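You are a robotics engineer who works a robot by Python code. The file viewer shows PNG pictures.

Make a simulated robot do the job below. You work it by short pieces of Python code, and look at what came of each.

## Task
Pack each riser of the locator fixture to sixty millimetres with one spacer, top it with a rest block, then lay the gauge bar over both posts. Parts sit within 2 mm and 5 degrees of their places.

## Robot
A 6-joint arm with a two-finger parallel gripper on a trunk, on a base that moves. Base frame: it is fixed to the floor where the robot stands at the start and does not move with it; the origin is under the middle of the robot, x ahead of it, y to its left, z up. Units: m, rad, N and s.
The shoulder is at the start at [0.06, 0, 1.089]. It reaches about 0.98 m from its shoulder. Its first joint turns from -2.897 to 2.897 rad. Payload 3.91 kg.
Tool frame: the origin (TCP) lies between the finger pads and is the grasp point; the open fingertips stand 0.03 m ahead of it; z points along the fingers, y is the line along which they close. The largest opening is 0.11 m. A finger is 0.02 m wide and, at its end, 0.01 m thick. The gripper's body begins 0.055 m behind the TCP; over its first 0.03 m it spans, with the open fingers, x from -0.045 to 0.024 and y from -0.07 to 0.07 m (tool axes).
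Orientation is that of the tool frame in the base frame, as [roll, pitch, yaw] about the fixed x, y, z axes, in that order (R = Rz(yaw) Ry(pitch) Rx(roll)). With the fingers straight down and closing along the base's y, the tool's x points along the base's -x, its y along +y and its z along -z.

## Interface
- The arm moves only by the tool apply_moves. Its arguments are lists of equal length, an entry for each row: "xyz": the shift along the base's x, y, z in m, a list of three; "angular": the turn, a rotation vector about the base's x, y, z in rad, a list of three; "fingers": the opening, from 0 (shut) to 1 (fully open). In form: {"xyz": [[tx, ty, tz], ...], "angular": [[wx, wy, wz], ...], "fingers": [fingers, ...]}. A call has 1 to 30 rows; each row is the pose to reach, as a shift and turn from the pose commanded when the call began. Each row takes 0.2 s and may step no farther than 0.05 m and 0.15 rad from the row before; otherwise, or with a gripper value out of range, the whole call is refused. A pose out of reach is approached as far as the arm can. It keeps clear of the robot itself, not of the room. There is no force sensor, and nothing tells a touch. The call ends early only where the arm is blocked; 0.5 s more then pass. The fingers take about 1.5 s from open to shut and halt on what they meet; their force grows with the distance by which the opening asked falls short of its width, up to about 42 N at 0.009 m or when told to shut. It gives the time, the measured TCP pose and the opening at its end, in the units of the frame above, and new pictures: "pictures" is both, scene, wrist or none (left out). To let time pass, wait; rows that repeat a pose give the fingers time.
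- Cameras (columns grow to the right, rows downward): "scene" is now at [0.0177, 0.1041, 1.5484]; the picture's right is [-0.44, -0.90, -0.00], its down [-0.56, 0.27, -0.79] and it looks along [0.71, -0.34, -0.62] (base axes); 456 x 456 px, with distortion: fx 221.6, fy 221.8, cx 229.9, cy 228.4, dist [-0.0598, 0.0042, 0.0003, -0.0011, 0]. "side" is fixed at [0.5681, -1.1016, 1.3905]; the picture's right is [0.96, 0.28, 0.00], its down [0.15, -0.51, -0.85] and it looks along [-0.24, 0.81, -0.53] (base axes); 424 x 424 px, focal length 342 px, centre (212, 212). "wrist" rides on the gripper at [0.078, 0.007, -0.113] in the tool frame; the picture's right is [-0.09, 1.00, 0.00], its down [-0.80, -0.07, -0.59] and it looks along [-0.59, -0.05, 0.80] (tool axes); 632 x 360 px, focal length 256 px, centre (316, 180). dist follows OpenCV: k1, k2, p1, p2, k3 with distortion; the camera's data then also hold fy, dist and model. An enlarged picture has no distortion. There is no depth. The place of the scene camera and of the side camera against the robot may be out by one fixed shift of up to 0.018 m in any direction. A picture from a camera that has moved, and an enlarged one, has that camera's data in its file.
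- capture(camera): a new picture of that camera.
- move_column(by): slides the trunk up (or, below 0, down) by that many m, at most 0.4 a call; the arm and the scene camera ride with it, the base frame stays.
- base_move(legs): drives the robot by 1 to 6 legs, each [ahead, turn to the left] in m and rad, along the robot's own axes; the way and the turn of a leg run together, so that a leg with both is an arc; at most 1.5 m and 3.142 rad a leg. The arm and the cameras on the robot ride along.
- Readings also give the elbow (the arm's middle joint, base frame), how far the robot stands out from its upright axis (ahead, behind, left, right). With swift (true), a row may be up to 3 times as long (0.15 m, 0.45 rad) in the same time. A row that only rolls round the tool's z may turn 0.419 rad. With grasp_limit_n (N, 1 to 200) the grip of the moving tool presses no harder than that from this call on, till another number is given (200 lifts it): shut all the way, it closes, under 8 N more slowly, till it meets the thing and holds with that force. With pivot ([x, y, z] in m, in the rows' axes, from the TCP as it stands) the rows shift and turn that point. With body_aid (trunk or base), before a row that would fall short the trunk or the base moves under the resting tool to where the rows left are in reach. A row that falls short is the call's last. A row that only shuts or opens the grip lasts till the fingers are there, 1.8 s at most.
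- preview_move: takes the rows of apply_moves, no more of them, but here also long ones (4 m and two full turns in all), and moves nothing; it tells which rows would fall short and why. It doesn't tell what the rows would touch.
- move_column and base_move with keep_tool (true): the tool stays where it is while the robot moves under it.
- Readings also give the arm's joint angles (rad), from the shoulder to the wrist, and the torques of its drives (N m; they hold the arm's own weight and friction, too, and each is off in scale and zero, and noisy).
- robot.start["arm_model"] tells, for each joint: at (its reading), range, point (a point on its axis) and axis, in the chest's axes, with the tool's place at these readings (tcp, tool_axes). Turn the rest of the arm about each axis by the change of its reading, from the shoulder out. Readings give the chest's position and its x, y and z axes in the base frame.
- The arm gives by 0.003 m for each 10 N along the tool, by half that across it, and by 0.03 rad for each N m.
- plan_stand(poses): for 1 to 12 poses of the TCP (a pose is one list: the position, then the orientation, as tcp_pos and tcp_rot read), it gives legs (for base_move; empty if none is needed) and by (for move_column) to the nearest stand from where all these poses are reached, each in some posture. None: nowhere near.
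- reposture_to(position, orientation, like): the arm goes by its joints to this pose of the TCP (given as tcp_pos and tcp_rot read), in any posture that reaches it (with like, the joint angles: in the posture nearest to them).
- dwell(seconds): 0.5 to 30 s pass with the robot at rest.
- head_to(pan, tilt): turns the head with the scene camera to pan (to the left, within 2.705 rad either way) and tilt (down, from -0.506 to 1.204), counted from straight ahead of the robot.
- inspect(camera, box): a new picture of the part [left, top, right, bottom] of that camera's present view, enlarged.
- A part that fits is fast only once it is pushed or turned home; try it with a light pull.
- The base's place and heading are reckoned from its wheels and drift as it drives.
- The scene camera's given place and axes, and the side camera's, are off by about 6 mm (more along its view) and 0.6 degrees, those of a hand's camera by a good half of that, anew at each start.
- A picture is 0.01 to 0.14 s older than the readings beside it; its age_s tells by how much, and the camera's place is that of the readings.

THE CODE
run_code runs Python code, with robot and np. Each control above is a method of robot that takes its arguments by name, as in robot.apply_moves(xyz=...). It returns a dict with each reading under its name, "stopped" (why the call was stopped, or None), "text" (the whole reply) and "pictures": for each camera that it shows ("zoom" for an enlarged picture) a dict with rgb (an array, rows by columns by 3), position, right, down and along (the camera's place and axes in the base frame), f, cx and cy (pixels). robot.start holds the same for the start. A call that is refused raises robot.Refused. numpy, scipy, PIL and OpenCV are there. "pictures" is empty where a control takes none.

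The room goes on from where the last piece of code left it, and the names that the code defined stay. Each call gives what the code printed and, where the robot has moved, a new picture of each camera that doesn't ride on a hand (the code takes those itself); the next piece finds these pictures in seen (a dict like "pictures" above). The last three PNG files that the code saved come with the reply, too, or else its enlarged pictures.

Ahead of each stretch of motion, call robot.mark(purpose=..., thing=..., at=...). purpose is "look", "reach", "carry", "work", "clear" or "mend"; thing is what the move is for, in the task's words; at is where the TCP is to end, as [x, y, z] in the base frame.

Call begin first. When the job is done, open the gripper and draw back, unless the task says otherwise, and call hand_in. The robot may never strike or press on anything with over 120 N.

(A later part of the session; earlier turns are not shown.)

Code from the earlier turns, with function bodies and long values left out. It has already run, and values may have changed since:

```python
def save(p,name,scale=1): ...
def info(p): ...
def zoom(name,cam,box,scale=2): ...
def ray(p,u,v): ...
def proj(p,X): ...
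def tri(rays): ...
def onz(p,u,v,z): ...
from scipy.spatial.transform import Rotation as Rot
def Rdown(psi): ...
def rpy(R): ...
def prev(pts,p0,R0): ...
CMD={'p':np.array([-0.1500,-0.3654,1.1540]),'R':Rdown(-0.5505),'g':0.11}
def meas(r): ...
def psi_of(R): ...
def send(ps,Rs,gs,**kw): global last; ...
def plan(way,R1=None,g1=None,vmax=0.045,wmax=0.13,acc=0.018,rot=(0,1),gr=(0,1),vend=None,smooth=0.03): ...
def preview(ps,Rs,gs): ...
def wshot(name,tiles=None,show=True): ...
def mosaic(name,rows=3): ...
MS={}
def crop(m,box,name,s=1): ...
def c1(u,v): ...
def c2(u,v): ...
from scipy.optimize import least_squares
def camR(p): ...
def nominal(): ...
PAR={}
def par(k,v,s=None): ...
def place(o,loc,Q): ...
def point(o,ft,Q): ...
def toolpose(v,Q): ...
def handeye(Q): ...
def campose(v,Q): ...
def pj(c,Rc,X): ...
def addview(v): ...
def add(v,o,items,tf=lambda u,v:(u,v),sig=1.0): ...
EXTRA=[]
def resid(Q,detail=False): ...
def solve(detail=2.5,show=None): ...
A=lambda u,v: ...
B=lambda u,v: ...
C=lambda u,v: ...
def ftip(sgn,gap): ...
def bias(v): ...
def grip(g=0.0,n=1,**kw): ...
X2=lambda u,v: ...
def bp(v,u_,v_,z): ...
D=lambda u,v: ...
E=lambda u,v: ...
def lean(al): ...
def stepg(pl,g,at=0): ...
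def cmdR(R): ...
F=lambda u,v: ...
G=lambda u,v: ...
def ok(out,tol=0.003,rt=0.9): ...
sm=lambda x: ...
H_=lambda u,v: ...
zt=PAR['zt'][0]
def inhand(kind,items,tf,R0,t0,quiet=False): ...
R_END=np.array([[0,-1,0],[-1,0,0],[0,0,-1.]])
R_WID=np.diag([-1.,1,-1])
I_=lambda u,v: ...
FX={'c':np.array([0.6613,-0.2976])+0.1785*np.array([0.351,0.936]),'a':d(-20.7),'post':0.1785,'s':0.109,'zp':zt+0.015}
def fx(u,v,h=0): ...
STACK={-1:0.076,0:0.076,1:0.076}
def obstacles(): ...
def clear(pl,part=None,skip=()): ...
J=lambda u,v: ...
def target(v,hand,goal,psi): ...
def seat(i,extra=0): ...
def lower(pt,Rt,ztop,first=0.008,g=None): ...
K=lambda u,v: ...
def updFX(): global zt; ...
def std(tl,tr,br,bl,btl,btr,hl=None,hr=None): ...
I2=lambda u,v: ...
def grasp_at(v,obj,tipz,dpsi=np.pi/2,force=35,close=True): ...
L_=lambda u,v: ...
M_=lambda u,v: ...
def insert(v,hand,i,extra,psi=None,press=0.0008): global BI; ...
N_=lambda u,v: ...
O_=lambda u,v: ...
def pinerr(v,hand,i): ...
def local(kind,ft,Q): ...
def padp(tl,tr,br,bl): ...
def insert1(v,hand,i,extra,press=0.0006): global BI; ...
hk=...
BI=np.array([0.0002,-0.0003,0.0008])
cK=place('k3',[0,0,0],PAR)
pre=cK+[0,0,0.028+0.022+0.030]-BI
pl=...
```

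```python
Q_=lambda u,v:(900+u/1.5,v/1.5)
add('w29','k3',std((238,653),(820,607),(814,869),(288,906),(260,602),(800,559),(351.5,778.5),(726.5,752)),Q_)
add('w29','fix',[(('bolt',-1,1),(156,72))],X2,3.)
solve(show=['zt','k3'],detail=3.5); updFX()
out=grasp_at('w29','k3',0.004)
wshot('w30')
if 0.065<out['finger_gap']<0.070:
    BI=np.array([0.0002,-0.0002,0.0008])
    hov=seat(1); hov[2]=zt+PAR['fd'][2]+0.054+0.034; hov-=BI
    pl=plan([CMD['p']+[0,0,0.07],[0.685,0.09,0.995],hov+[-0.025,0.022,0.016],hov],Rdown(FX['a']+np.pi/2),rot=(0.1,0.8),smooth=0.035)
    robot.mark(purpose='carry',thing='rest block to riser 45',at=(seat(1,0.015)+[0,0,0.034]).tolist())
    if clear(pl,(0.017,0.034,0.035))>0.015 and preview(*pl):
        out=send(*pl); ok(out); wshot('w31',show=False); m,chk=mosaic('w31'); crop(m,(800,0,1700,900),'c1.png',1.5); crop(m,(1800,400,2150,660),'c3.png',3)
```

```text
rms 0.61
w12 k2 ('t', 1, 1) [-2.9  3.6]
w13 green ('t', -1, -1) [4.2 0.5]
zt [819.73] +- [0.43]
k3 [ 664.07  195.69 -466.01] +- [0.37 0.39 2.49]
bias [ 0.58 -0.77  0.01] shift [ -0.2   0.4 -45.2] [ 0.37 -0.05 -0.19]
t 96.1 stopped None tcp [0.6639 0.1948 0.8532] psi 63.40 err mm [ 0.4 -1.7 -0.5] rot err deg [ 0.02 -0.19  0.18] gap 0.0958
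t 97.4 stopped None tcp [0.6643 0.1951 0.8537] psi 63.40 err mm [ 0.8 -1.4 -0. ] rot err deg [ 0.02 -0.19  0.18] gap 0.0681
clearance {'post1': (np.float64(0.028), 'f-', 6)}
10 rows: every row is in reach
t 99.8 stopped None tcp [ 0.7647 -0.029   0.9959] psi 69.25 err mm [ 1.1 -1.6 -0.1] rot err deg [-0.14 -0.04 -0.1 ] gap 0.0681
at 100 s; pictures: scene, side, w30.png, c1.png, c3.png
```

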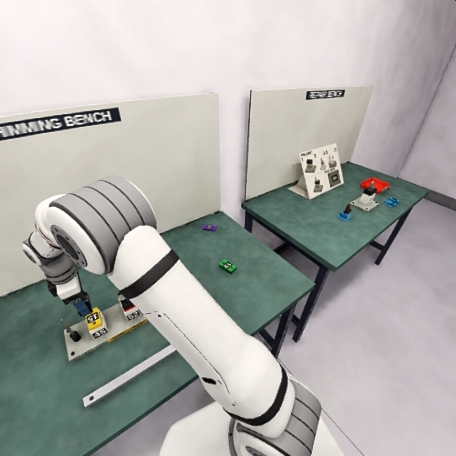

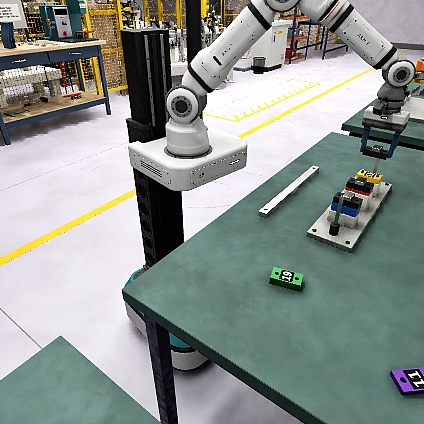

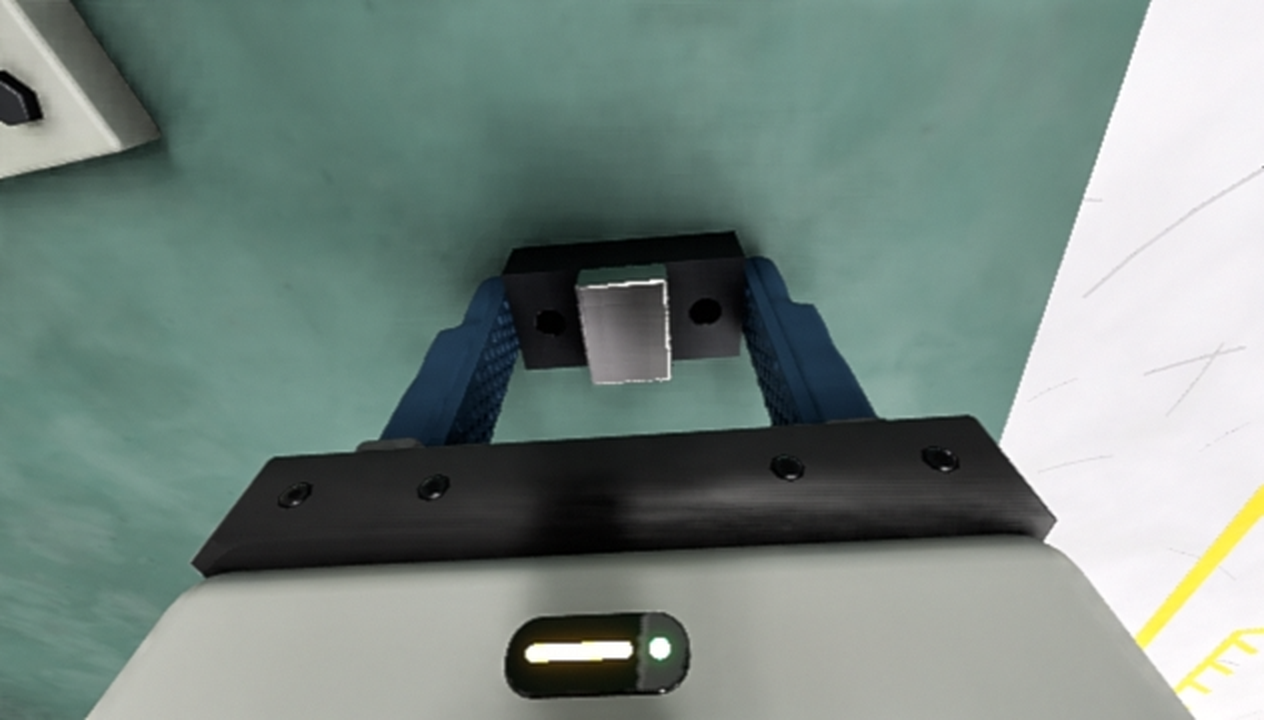

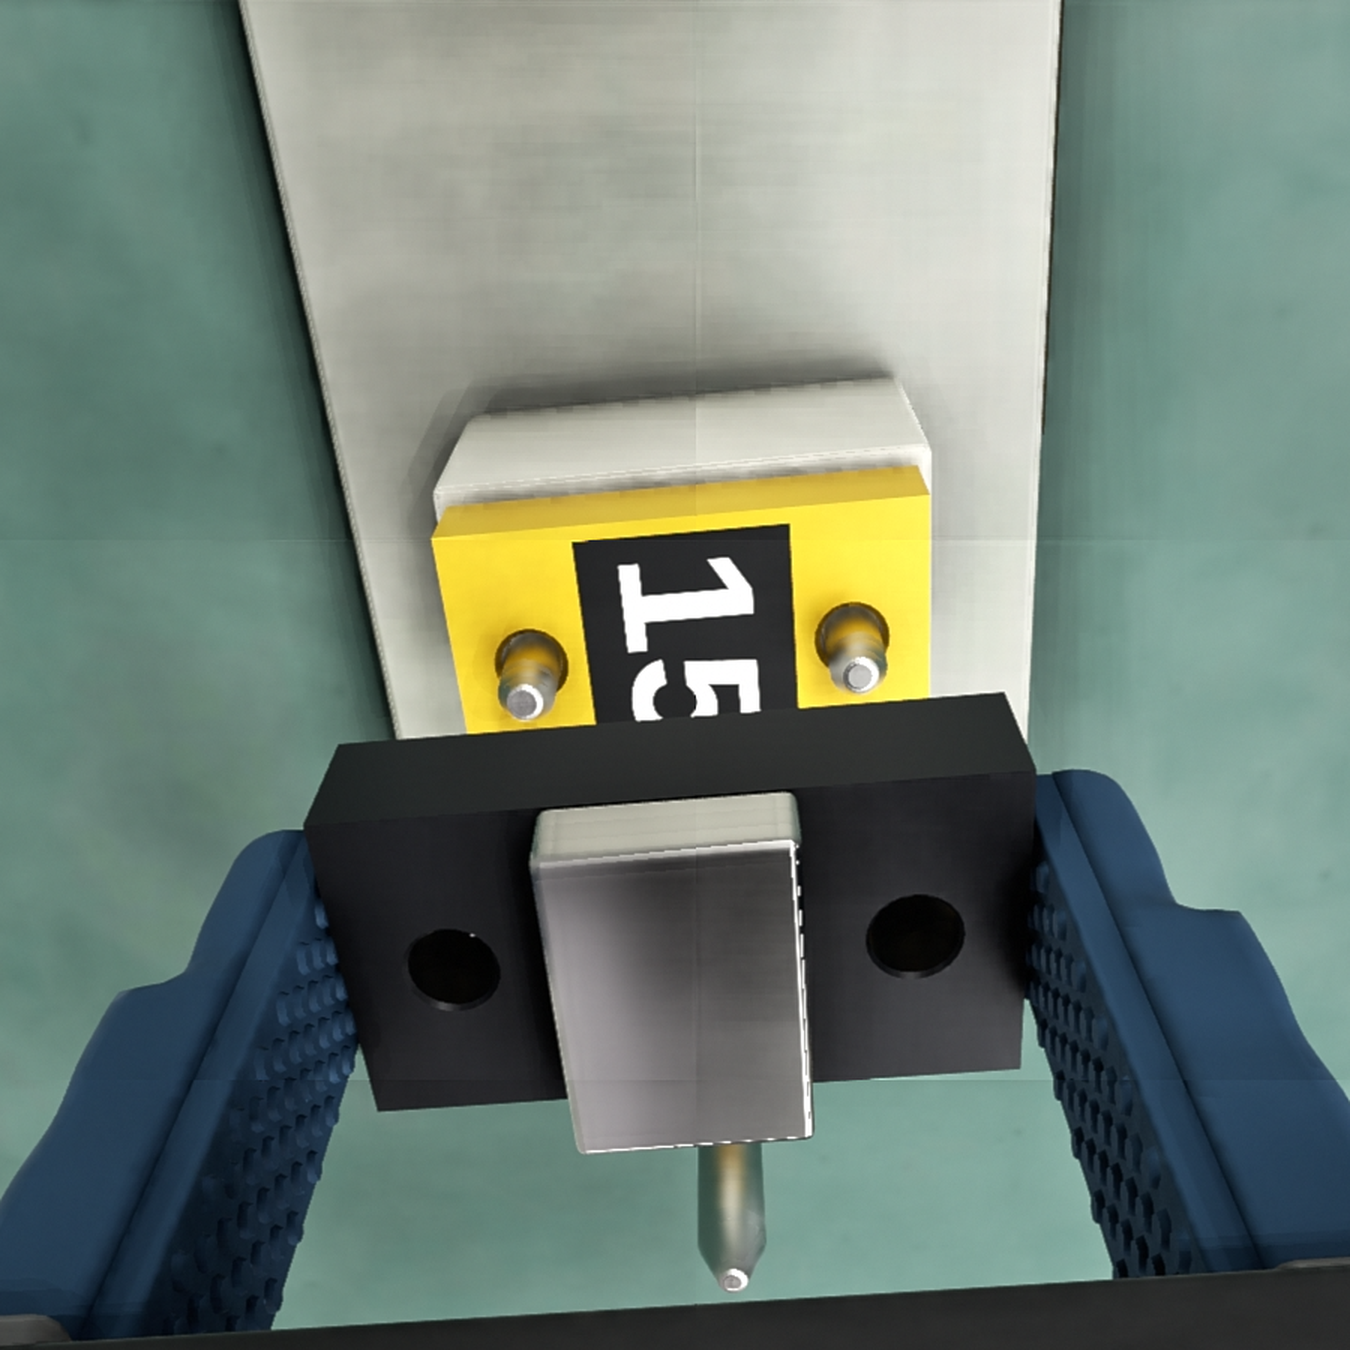

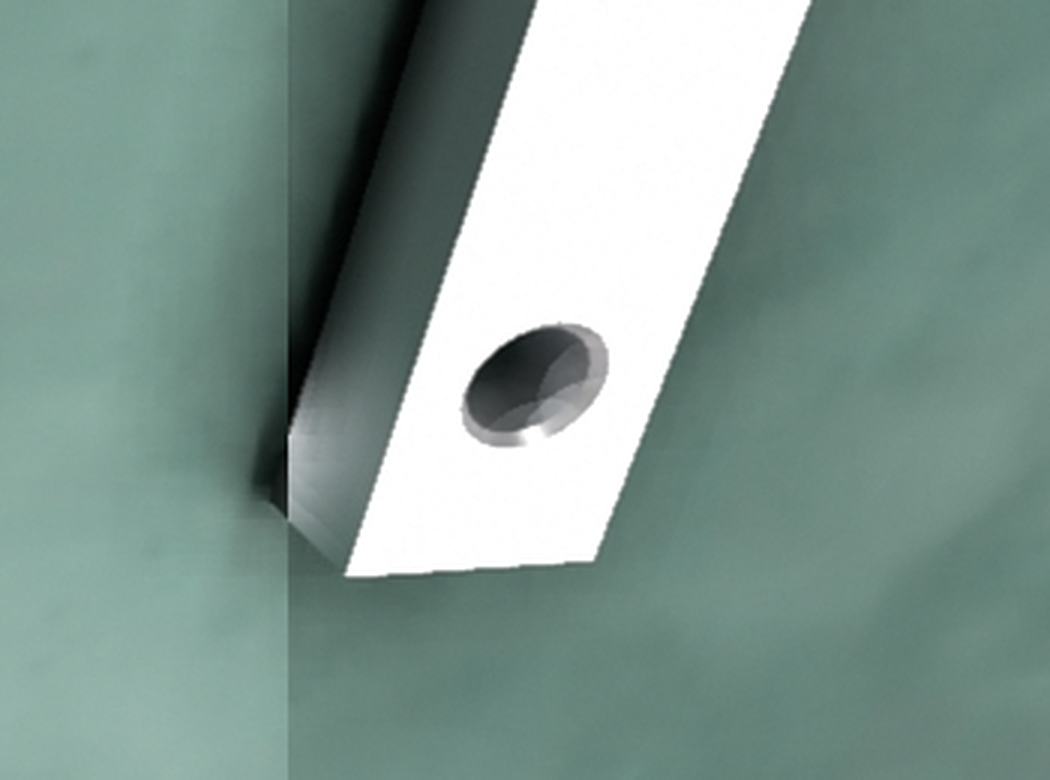

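```python
add('w31','fix',[(('pin',1,1),(523,702.5)),(('pin',1,-1),(858.5,676)),(('post',1),(732.5,1281))],L_)
add('w31','yellowP',std((431,539),(930,494),None,None,(445,507),(918,465)),L_)
add('w31','bar',[(('t',1,-1),(345,576)),(('t',1,1),(595,560)),(('b',1,-1),(270,500)),(('h',1),(535,385))],lambda u,v:(1800+u/3,400+v/3))
solve(show=['zt','fix','fd','bar','bd'],detail=3.5); updFX()
hk=inhand('k3',std((304,826),(1035,769),(1020.5,1068),(378,1111),(338,744),(1004,692),(452.5,969.5),(915,936)),L_,R_END,[0,0,0.034])
if pinerr('w31',hk,1)<0.004 and insert1('w31',hk,1,0.015):
    robot.mark(purpose='clear',thing='rest block',at=(CMD['p']+[0,0,0.07]).tolist()); grip(0.096)
wshot('w32'); zoom('n','side',[322,150,400,228])
```

```text
rms 0.61
w12 k2 ('t', 1, 1) [-2.8  3.5]
w13 green ('t', -1, -1) [4.2 0.5]
zt [819.72] +- [0.43]
fix [ 725.1  -130.53 -360.73] +- [0.17 0.19 0.7 ]
fd [109.94 179.8   89.06 131.93  16.12] +- [0.12 0.17 0.26 0.3  0.24]
bar [ 533.89  -60.67 1207.49] +- [0.25 0.3  0.94]
bd [399.72  24.19  15.59 359.65] +- [0.4  0.17 0.24 0.44]
in hand: bottom centre mm [ 0.    0.15 34.84] rot deg [0.18 0.4  0.06] +- [0.09 0.05 0.13] [0.22 0.22 0.12] max res 0.7
pin-hole [[ 0.000e+00  1.250e+00 -5.238e+01]
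 [ 5.000e-02  1.330e+00 -5.259e+01]]
bias [ 0.37 -1.54  0.16] [-0.12 -0.05 -0.07]
shift [  0.07   0.96 -65.43] [0.55 0.07 0.11]
[np.float64(0.0436), np.float64(0.026), np.float64(0.0135), np.float64(0.0062), np.float64(0.0012), np.float64(-0.0037), np.float64(-0.0086), np.float64(-0.0135)]
t 101.7 stopped None tcp [ 0.765  -0.0289  0.9314] psi 69.25 err mm [ 1.3 -2.5  1.5] rot err deg [-0.24  0.09 -0.21] gap 0.0681
[-1.08, -26.0, 0.23, -10.39, -0.11, -0.02, 0.07]
t 102.5 stopped None tcp [ 0.7653 -0.0289  0.9313] psi 69.25 err mm [ 1.6 -2.5  1.4] rot err deg [-0.28 -0.01 -0.21] gap 0.0956
n 1856.8 -597.9 337.0 (424, 424, 3)
at 103 s; pictures: scene, side, w32.png, n.png
```

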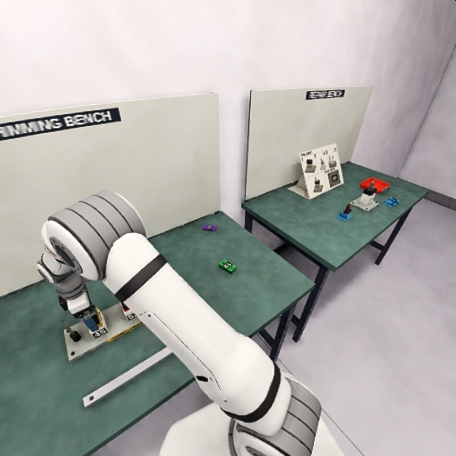

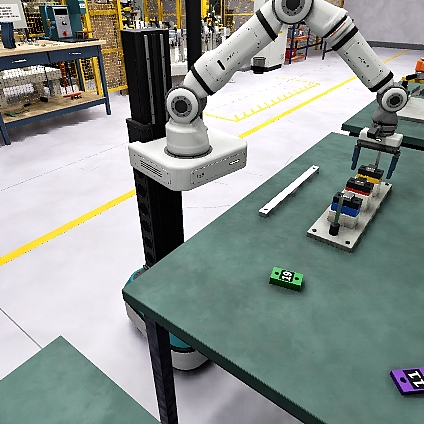

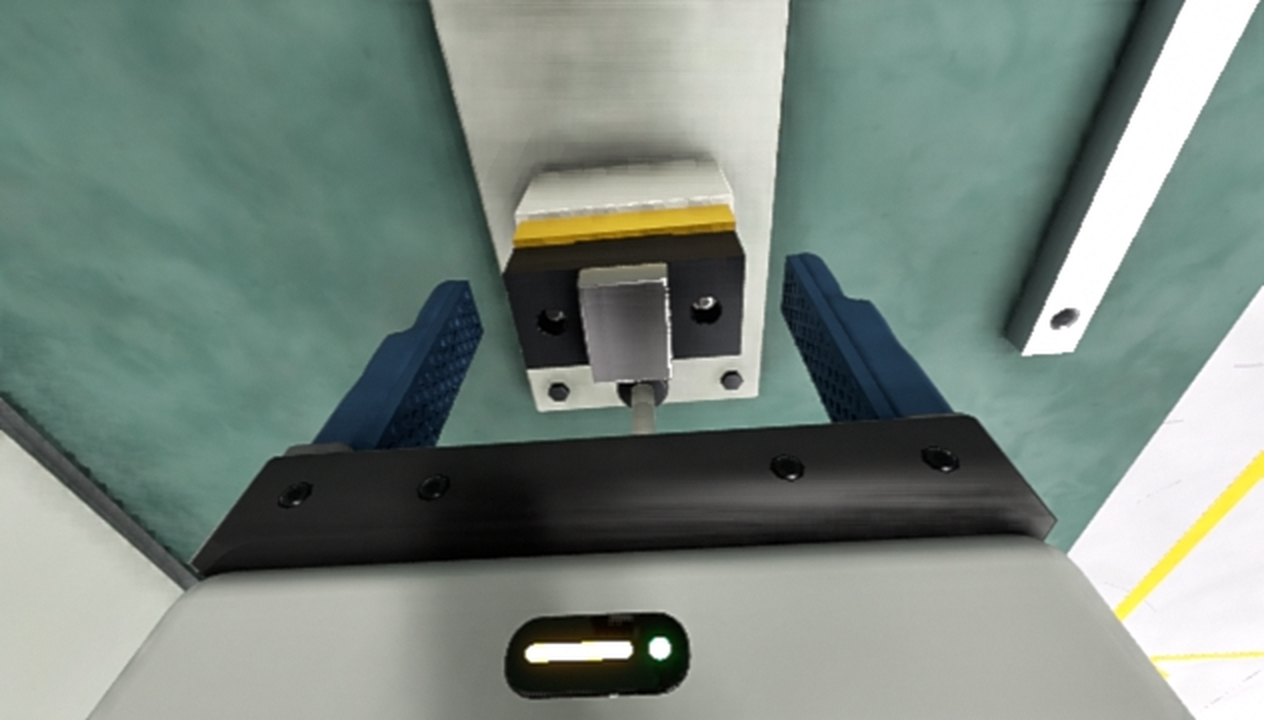

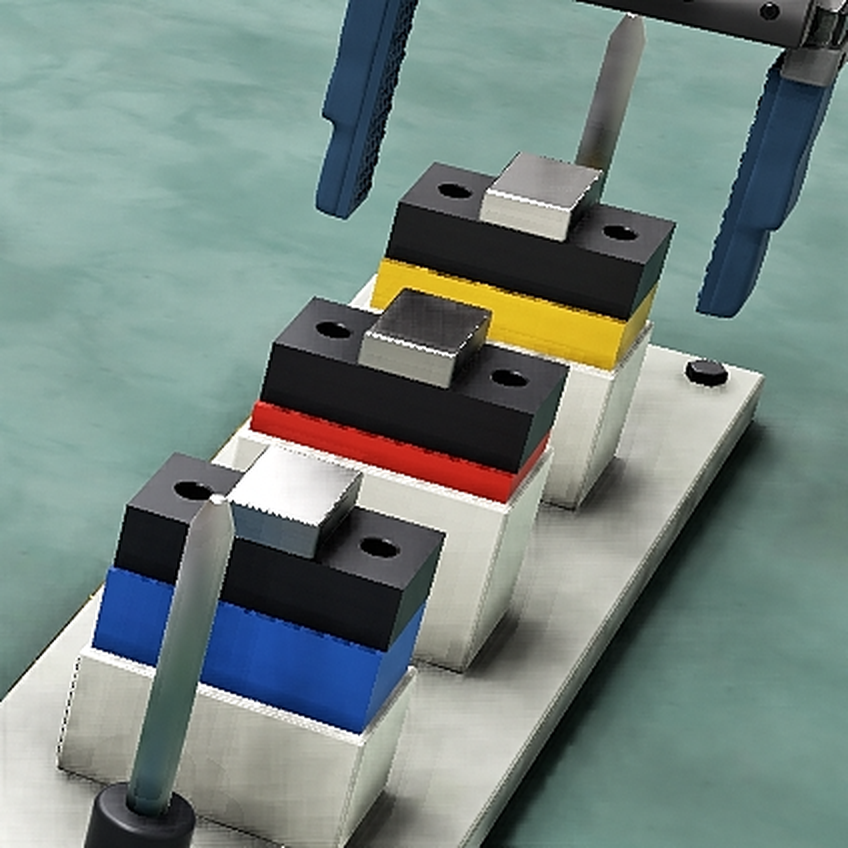

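```python
STACK[1]=0.088
BI=np.array([0.0008,-0.0009,0.0006])
cK=place('bar',[0,0,0],PAR); pre=cK+[0,0,0.016+0.026+0.030]-BI
pl=plan([CMD['p']+[0,0,0.058],[0.635,-0.04,0.985],pre+[0.012,0.003,0.04],pre],Rdown(PAR['bar'][2]),rot=(0.25,0.88),smooth=0.03)
pl=stepg(pl,0.066,at=5)
robot.mark(purpose='reach',thing='gauge bar',at=(cK+[0,0,0.033]).tolist())
if clear(pl)>0.008 and preview(*pl):
    out=send(*pl); ok(out); print(out['joint angles']); wshot('w33'); m,chk=mosaic('w33')
```

```text
clearance {'post1': (np.float64(0.039), 'body', 0), 'riser0': (np.float64(0.036), 'f-', 5), 'riser1': (np.float64(0.012), 'f+', 1)}
10 rows: every row is in reach
t 105.0 stopped None tcp [ 0.5339 -0.0602  0.8914] psi 69.25 err mm [ 0.8 -0.4  0.3] rot err deg [-0.14 -0.04  0.06] gap 0.0658
[-0.569, 0.445, 0.0, 2.367, -0.007, 0.332, -1.185]
at 105 s; pictures: scene, side, w33.png
```

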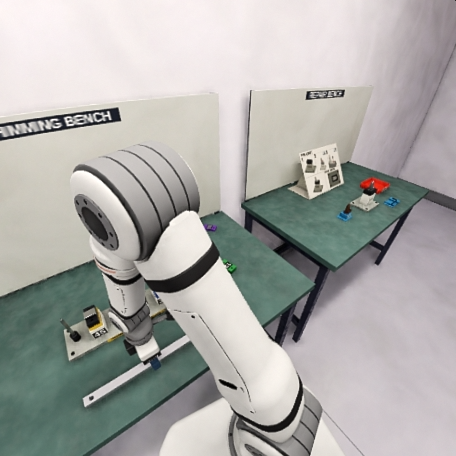

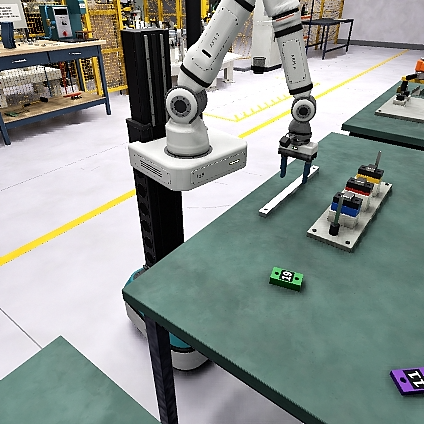

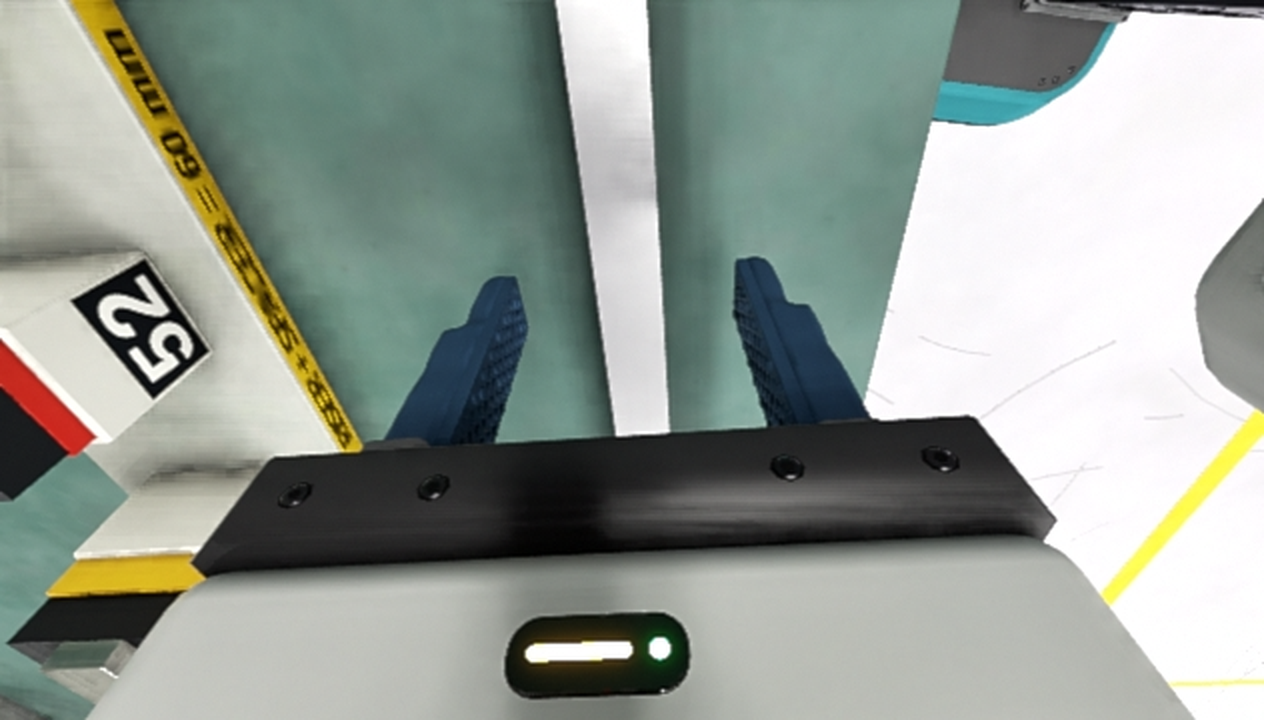

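```python
from scipy.ndimage import gaussian_filter1d, map_coordinates
def bar_edges(v,rows,zt_=None):
    """sub-pixel left and right edge of the bright top face"""
    g=MS[v]['rgb'].astype(float).mean(2); out=[]
    for y in rows:
        r=gaussian_filter1d(g[y-2:y+3].mean(0),1.0); gr_=np.gradient(r)
        cx=int(1205+ (y/880)*80); hw=int(110-0.05*y)
        def pk(a,b,s):
            i=a+np.argmax(s*gr_[a:b]); y0,y1,y2=(s*gr_)[i-1:i+2]; return i+0.5*(y0-y2)/(y0-2*y1+y2)+0.5
        out.append((y+0.5,pk(cx-hw-45,cx-20,1),pk(cx+20,cx+hw+45,-1)))
    return np.array(out)
E33=bar_edges('w33',range(20,850,60)); print(E33.round(1))
crop(MS['w33'],(0,480,520,1400),'c1.png',1.4)
mosaic('w33',rows=4); crop(MS['w33'],(0,480,520,1400),'c1.png',1.4)
```

```text
[[  20.5 1114.6 1293.3]
 [  80.5 1123.1 1296.4]
 [ 140.5 1131.4 1299.4]
 [ 200.5 1139.6 1302.6]
 [ 260.5 1148.1 1306. ]
 [ 320.5 1156.4 1309.2]
 [ 380.5 1164.7 1312.3]
 [ 440.5 1173.1 1315.6]
 [ 500.5 1181.4 1319. ]
 [ 560.5 1189.6 1322.3]
 [ 620.5 1198.  1325.4]
 [ 680.5 1206.4 1328.6]
 [ 740.5 1214.6 1332. ]
 [ 800.5 1222.9 1335.3]]
at 105 s; pictures: c1.png
```

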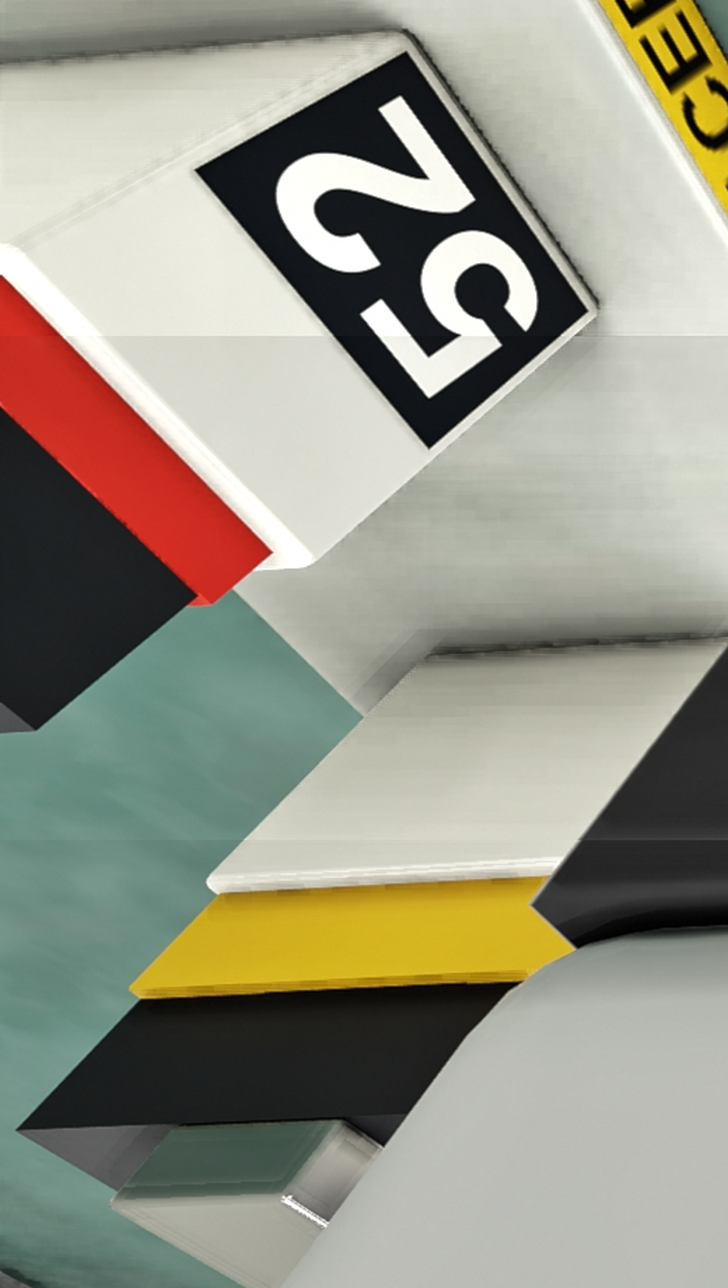

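```python
S_=lambda u,v:(u/1.4,480+v/1.4)
add('w33','redP',[(('b',-1,1),(272,552)),(('t',-1,1),(211,604))],S_,2.5)
add('w33','yellowP',[(('b',1,-1),(218,894)),(('t',1,-1),(129,990))],S_,2.5)
add('w33','fix',[(('rb',0,-1,-1),(405,30)),(('rb',0,-1,1),(599,313)),(('rt',0,-1,1),(312,565)),(('rt',1,1,-1),(206,884)),(('rb',1,1,-1),(425,657))],S_,3.)
def edge_res(c,Rc,Xa,Xb,pts):
    a_,b_=pj(c,Rc,Xa),pj(c,Rc,Xb); t_=(b_-a_)/np.linalg.norm(b_-a_); return (pts-a_)@np.array([-t_[1],t_[0]])
def barres(v,E,obj='bar'):
    E=E[[0,len(E)//2,-1]]
    def f(Q):
        c,Rc=campose(v,Q); o=[]
        for sg,col in((-1,1),(1,2)):
            o.append(edge_res(c,Rc,place(obj,[-0.06,sg*Q['bd'][1]/2,Q['bd'][2]],Q),place(obj,[0.06,sg*Q['bd'][1]/2,Q['bd'][2]],Q),E[:,[col,0]])/0.7)
        return np.concatenate(o)
    return f
EXTRA.append(barres('w33',E33))
solve(show=['he_t','he_r','zt','fix','fd','bar','bd','v_w33'],detail=4); updFX(); print(EXTRA[0](PAR).round(2))
out=grasp_at('w33','bar',0.003,dpsi=0,force=200)
print(out['joint torques'])
wshot('w34'); m,chk=mosaic('w34',rows=4); crop(m,(0,400,620,1440),'c1.png',1.2)
```

```text
rms 0.62
w13 green ('t', -1, -1) [4.2 0.4]
w33 fix ('rt', 0, -1, 1) [-6.8  2.6]
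w33 fix ('rt', 1, 1, -1) [-4.9  0.2]
w33 fix ('rb', 1, 1, -1) [ 3.  -4.2]
he_t [0.9  1.61 0.22] +- [0.18 0.15 0.46]
he_r [ 0.71  4.47 -4.91] +- [0.62 0.75 0.7 ]
zt [819.72] +- [0.43]
fix [ 725.18 -130.47 -360.95] +- [0.17 0.18 0.68]
fd [109.98 179.87  89.02 131.86  16.14] +- [0.11 0.16 0.25 0.29 0.22]
bar [ 533.98  -60.64 1206.8 ] +- [0.21 0.28 0.83]
bd [399.79  24.22  15.64 359.73] +- [0.4  0.1  0.23 0.44]
v_w33 [-0.58 -0.73 -0.21 -0.71  2.4  -0.  ] +- [0.27 0.27 0.3  1.37 1.25 0.96]
[-0.12  0.02  0.53 -0.64  0.35  0.33]
bias [ 0.23 -1.16  0.07] shift [  0.7   0.3 -38.5] [ 0.18 -0.09 -0.1 ]
t 106.4 stopped None tcp [ 0.5338 -0.0605  0.8532] psi 69.25 err mm [ 0.1 -1.   0.5] rot err deg [-0.28  0.17  0.17] gap 0.0658
t 107.4 stopped None tcp [ 0.5338 -0.0608  0.8535] psi 68.90 err mm [ 0.1 -1.3  0.8] rot err deg [-0.17 -0.19 -0.18] gap 0.0241
[-0.51, -15.76, 0.15, -4.52, -0.3, 0.19, 0.07]
at 107 s; pictures: scene, side, w34.png, c1.png
```

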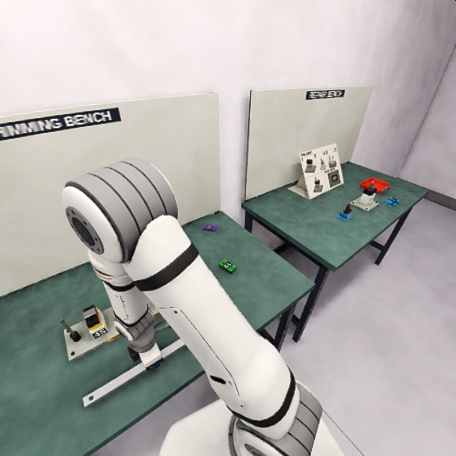

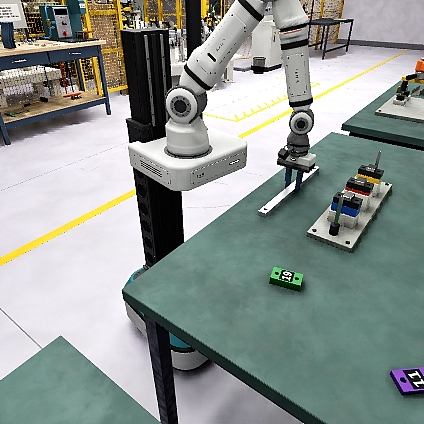

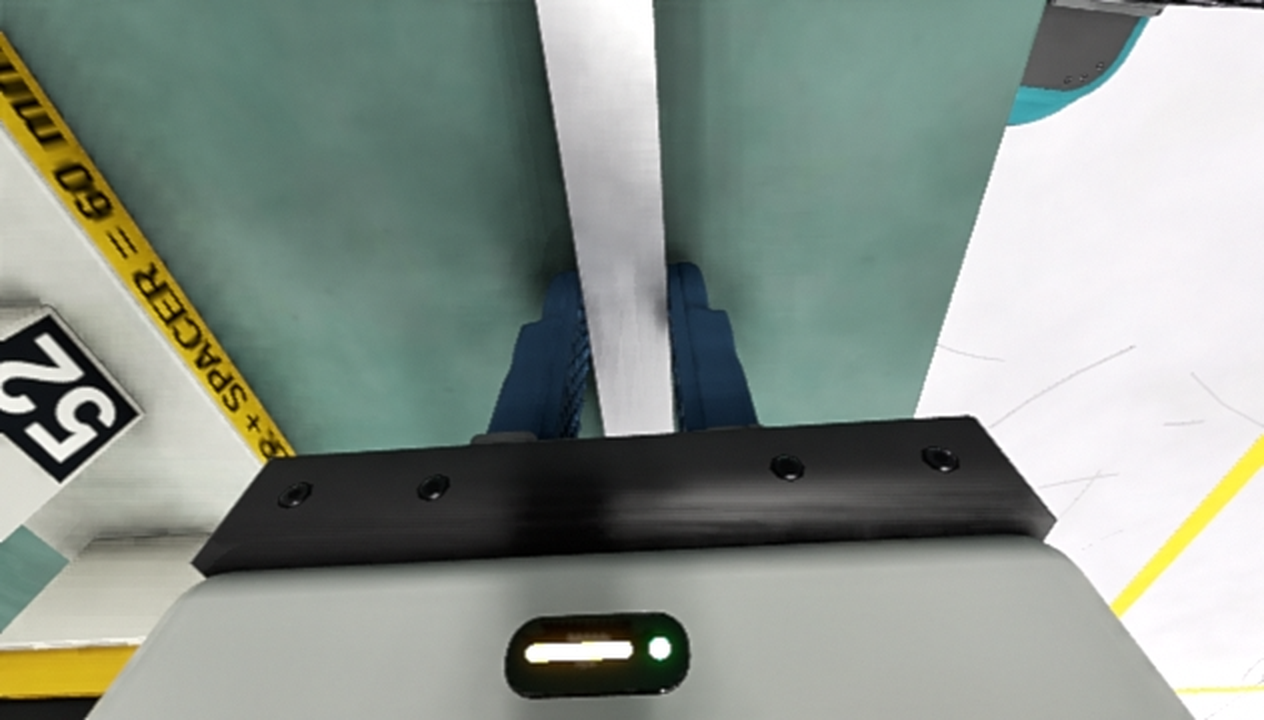

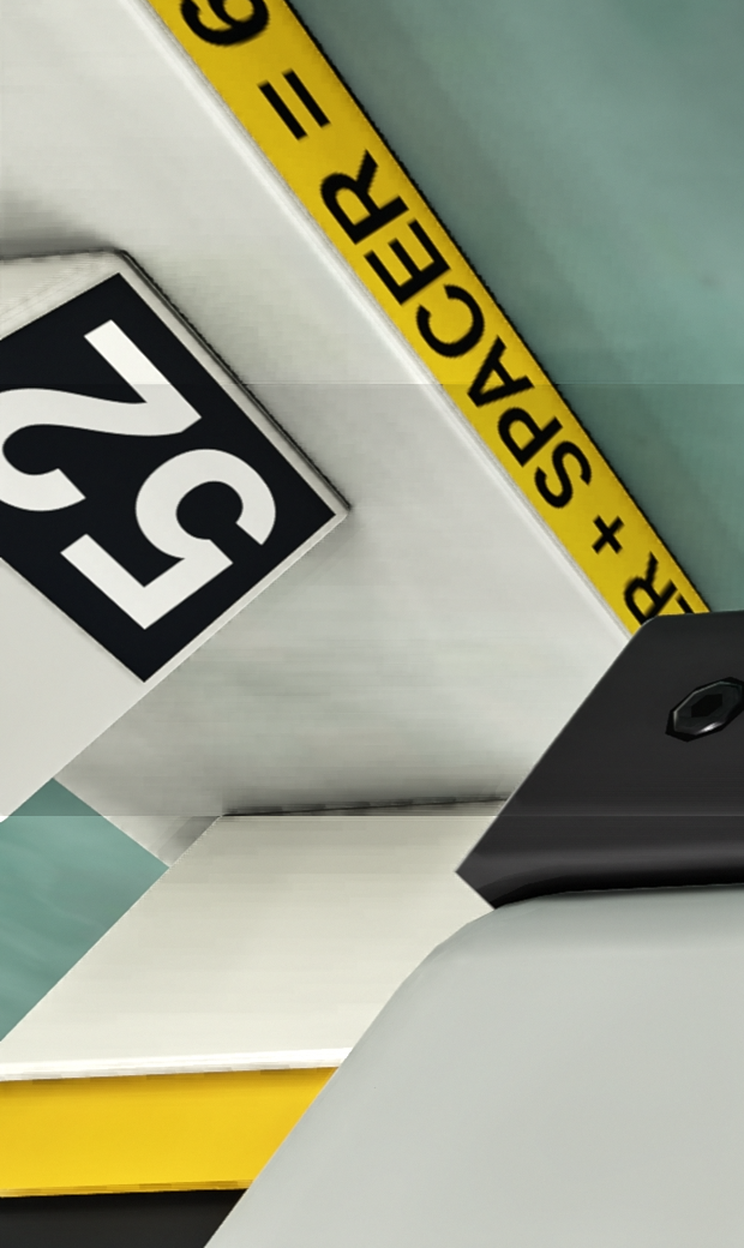

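```python
par('lab',[-0.036,0.02,0.001,0.027],0.02)
_local6=local
def local(kind,ft,Q):
    if ft[0]=='lab': return np.array([Q['lab'][0],ft[1]*Q['lab'][1],Q['fd'][4]+Q['lab'][2+ft[2]]])
    return _local6(kind,ft,Q)
T_=lambda u,v:(u/1.2,400+v/1.2)
add('w33','fix',[(('lab',-1,0),(407,51)),(('lab',1,0),(588,311)),(('lab',1,1),(429,449)),(('lab',-1,1),(194,170))],S_)
add('w34','fix',[(('lab',-1,0),(120,273)),(('lab',1,0),(335,515)),(('lab',1,1),(144,682))],T_)
add('w34','fix',[(('rb',0,-1,-1),(122,250)),(('rb',0,-1,1),(349,512)),(('rb',1,1,-1),(220,815))],T_,3.)
E34=bar_edges('w34',range(20,850,60)); print(E34.round(1))
par('bar2',PAR['bar'].copy(),np.array([0.002,0.002,0.01])); EXTRA.append(barres('w34',E34,'bar2'))
EXTRA.append(lambda Q:((Q['bar2'][:2]-Q['bar'][:2])@np.array([np.cos(Q['bar'][2]),np.sin(Q['bar'][2])]))/0.0001)
solve(show=['zt','fix','bar','bar2','bd','lab','v_w34'],detail=5); updFX()
p,R=toolpose('w34',PAR); hbar=(R.T@(place('bar2',[0,0,0],PAR)-p),R.T@Rot.from_euler('z',PAR['bar2'][2]).as_matrix())
print('bar in tool',(hbar[0]*1e3).round(2),np.degrees(Rot.from_matrix(hbar[1]@R_WID.T).as_rotvec()).round(2))
def bar_inhand(E,x0):
    t,Rc=handeye(PAR); Wd,H=PAR['bd'][1:3]
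    def f(x):
        R_=Rot.from_rotvec([0,x[2],x[3]]).as_matrix()@R_WID; o=[]
        for sg,col in((-1,1),(1,2)):
            pa,pb=[np.array([x0,x[0],x[1]])+R_@np.array([u,sg*Wd/2,H]) for u in(-0.06,0.06)]; o.append(edge_res(t,Rc,pa,pb,E[:,[col,0]]))
        return np.concatenate(o)
    s=least_squares(f,[0,0.033,0,0],x_scale=1e-3,loss='soft_l1',f_scale=0.5); print('bar y,z mm',(s.x[:2]*1e3).round(2),'pitch,yaw deg',np.degrees(s.x[2:]).round(2),'res',np.abs(s.fun).max().round(2)); return s.x
xb0=bar_inhand(E34,hbar[0][0])
BI=np.array([0.0005,-0.0008,0.0005])
Rb=Rot.from_euler('z',PAR['fix'][2]+np.pi/2).as_matrix()@hbar[1].T
goal=place('fix',[0,0,PAR['fd'][3]+0.014],PAR); hov=goal-Rb@hbar[0]-BI
pl=plan([CMD['p']+[0,0,0.06],[0.60,-0.085,0.99],hov+[-0.04,0.014,0.014],hov],Rb,vmax=0.035,acc=0.010,rot=(0.1,0.8),smooth=0.035)
robot.mark(purpose='carry',thing='gauge bar over both posts',at=(hov-[0,0,0.042]).tolist())
if clear(pl,(0.2,0.012,0.034))>0.011 and preview(*pl):
    out=send(*pl); ok(out); print(out['joint torques']); wshot('w35',show=False); m,chk=mosaic('w35'); crop(m,(800,0,1700,900),'c1.png',1.5)
    zoom('n','side',[315,135,400,220]); zoom('o','scene',[50,250,200,400])
```

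```text
[[  20.5 1075.4 1305.3]
 [  80.5 1084.9 1308.3]
 [ 140.5 1094.6 1311.2]
 [ 200.5 1104.2 1314.2]
 [ 260.5 1113.6 1317.1]
 [ 320.5 1123.4 1320.1]
 [ 380.5 1132.7 1322.9]
 [ 440.5 1142.5 1325.8]
 [ 500.5 1152.  1328.9]
 [ 560.5 1161.6 1331.9]
 [ 620.5 1172.  1317.2]
 [ 680.5 1180.7 1337.8]
 [ 740.5 1190.3 1340.7]
 [ 800.5 1199.7 1343.8]]
rms 0.62
w33 fix ('rt', 0, -1, 1) [-7.3  3.7]
w33 fix ('rt', 1, 1, -1) [-5.2  0.8]
zt [819.71] +- [0.43]
fix [ 725.22 -130.45 -360.97] +- [0.17 0.18 0.68]
bar [ 533.94  -60.58 1206.74] +- [0.21 0.27 0.83]
bar2 [ 533.75  -60.51 1201.94] +- [0.3  0.29 1.56]
bd [399.82  24.19  15.61 359.75] +- [0.4  0.08 0.22 0.43]
lab [-36.58  19.87   3.01  32.82] +- [0.37 0.08 0.37 0.31]
v_w34 [-0.05  0.13 -0.07  0.52  0.58  0.32] +- [0.33 0.25 0.29 1.34 1.23 1.22]
bar in tool [-0.08  0.19 33.71] [-0.22  0.13  0.06]
bar y,z mm [ 0.11 34.01] pitch,yaw deg [0.29 0.06] res 17.55
clearance {'post-1': (np.float64(0.009), 'part', 11), 'post1': (np.float64(0.01), 'part', 11), 'riser-1': (np.float64(0.041), 'part', 11), 'riser0': (np.float64(0.041), 'part', 11), 'riser1': (np.float64(0.042), 'part', 11)}
at 107 s; pictures: none, as the robot has not moved
```

```python
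if preview(*pl):
    out=send(*pl); ok(out); print(out['joint torques']); wshot('w35',show=False); m,chk=mosaic('w35'); crop(m,(800,0,1700,900),'c1.png',1.5)
    zoom('n','side',[315,135,400,220]); zoom('o','scene',[45,245,200,400])
```

```text
12 rows: every row is in reach
t 110.3 stopped None tcp [ 0.7245 -0.1312  1.0006] psi 69.71 err mm [-0.2 -1.4  1.8] rot err deg [0.05 0.18 0.33] gap 0.0241
[-0.77, -23.35, 0.16, -10.2, 0.02, 0.15, 0.06]
n 1703.9 -513.8 384.1 (424, 424, 3)
o 593.3 536.1 -43.3 (456, 456, 3)
at 110 s; pictures: scene, side, c1.png, n.png, o.png
```

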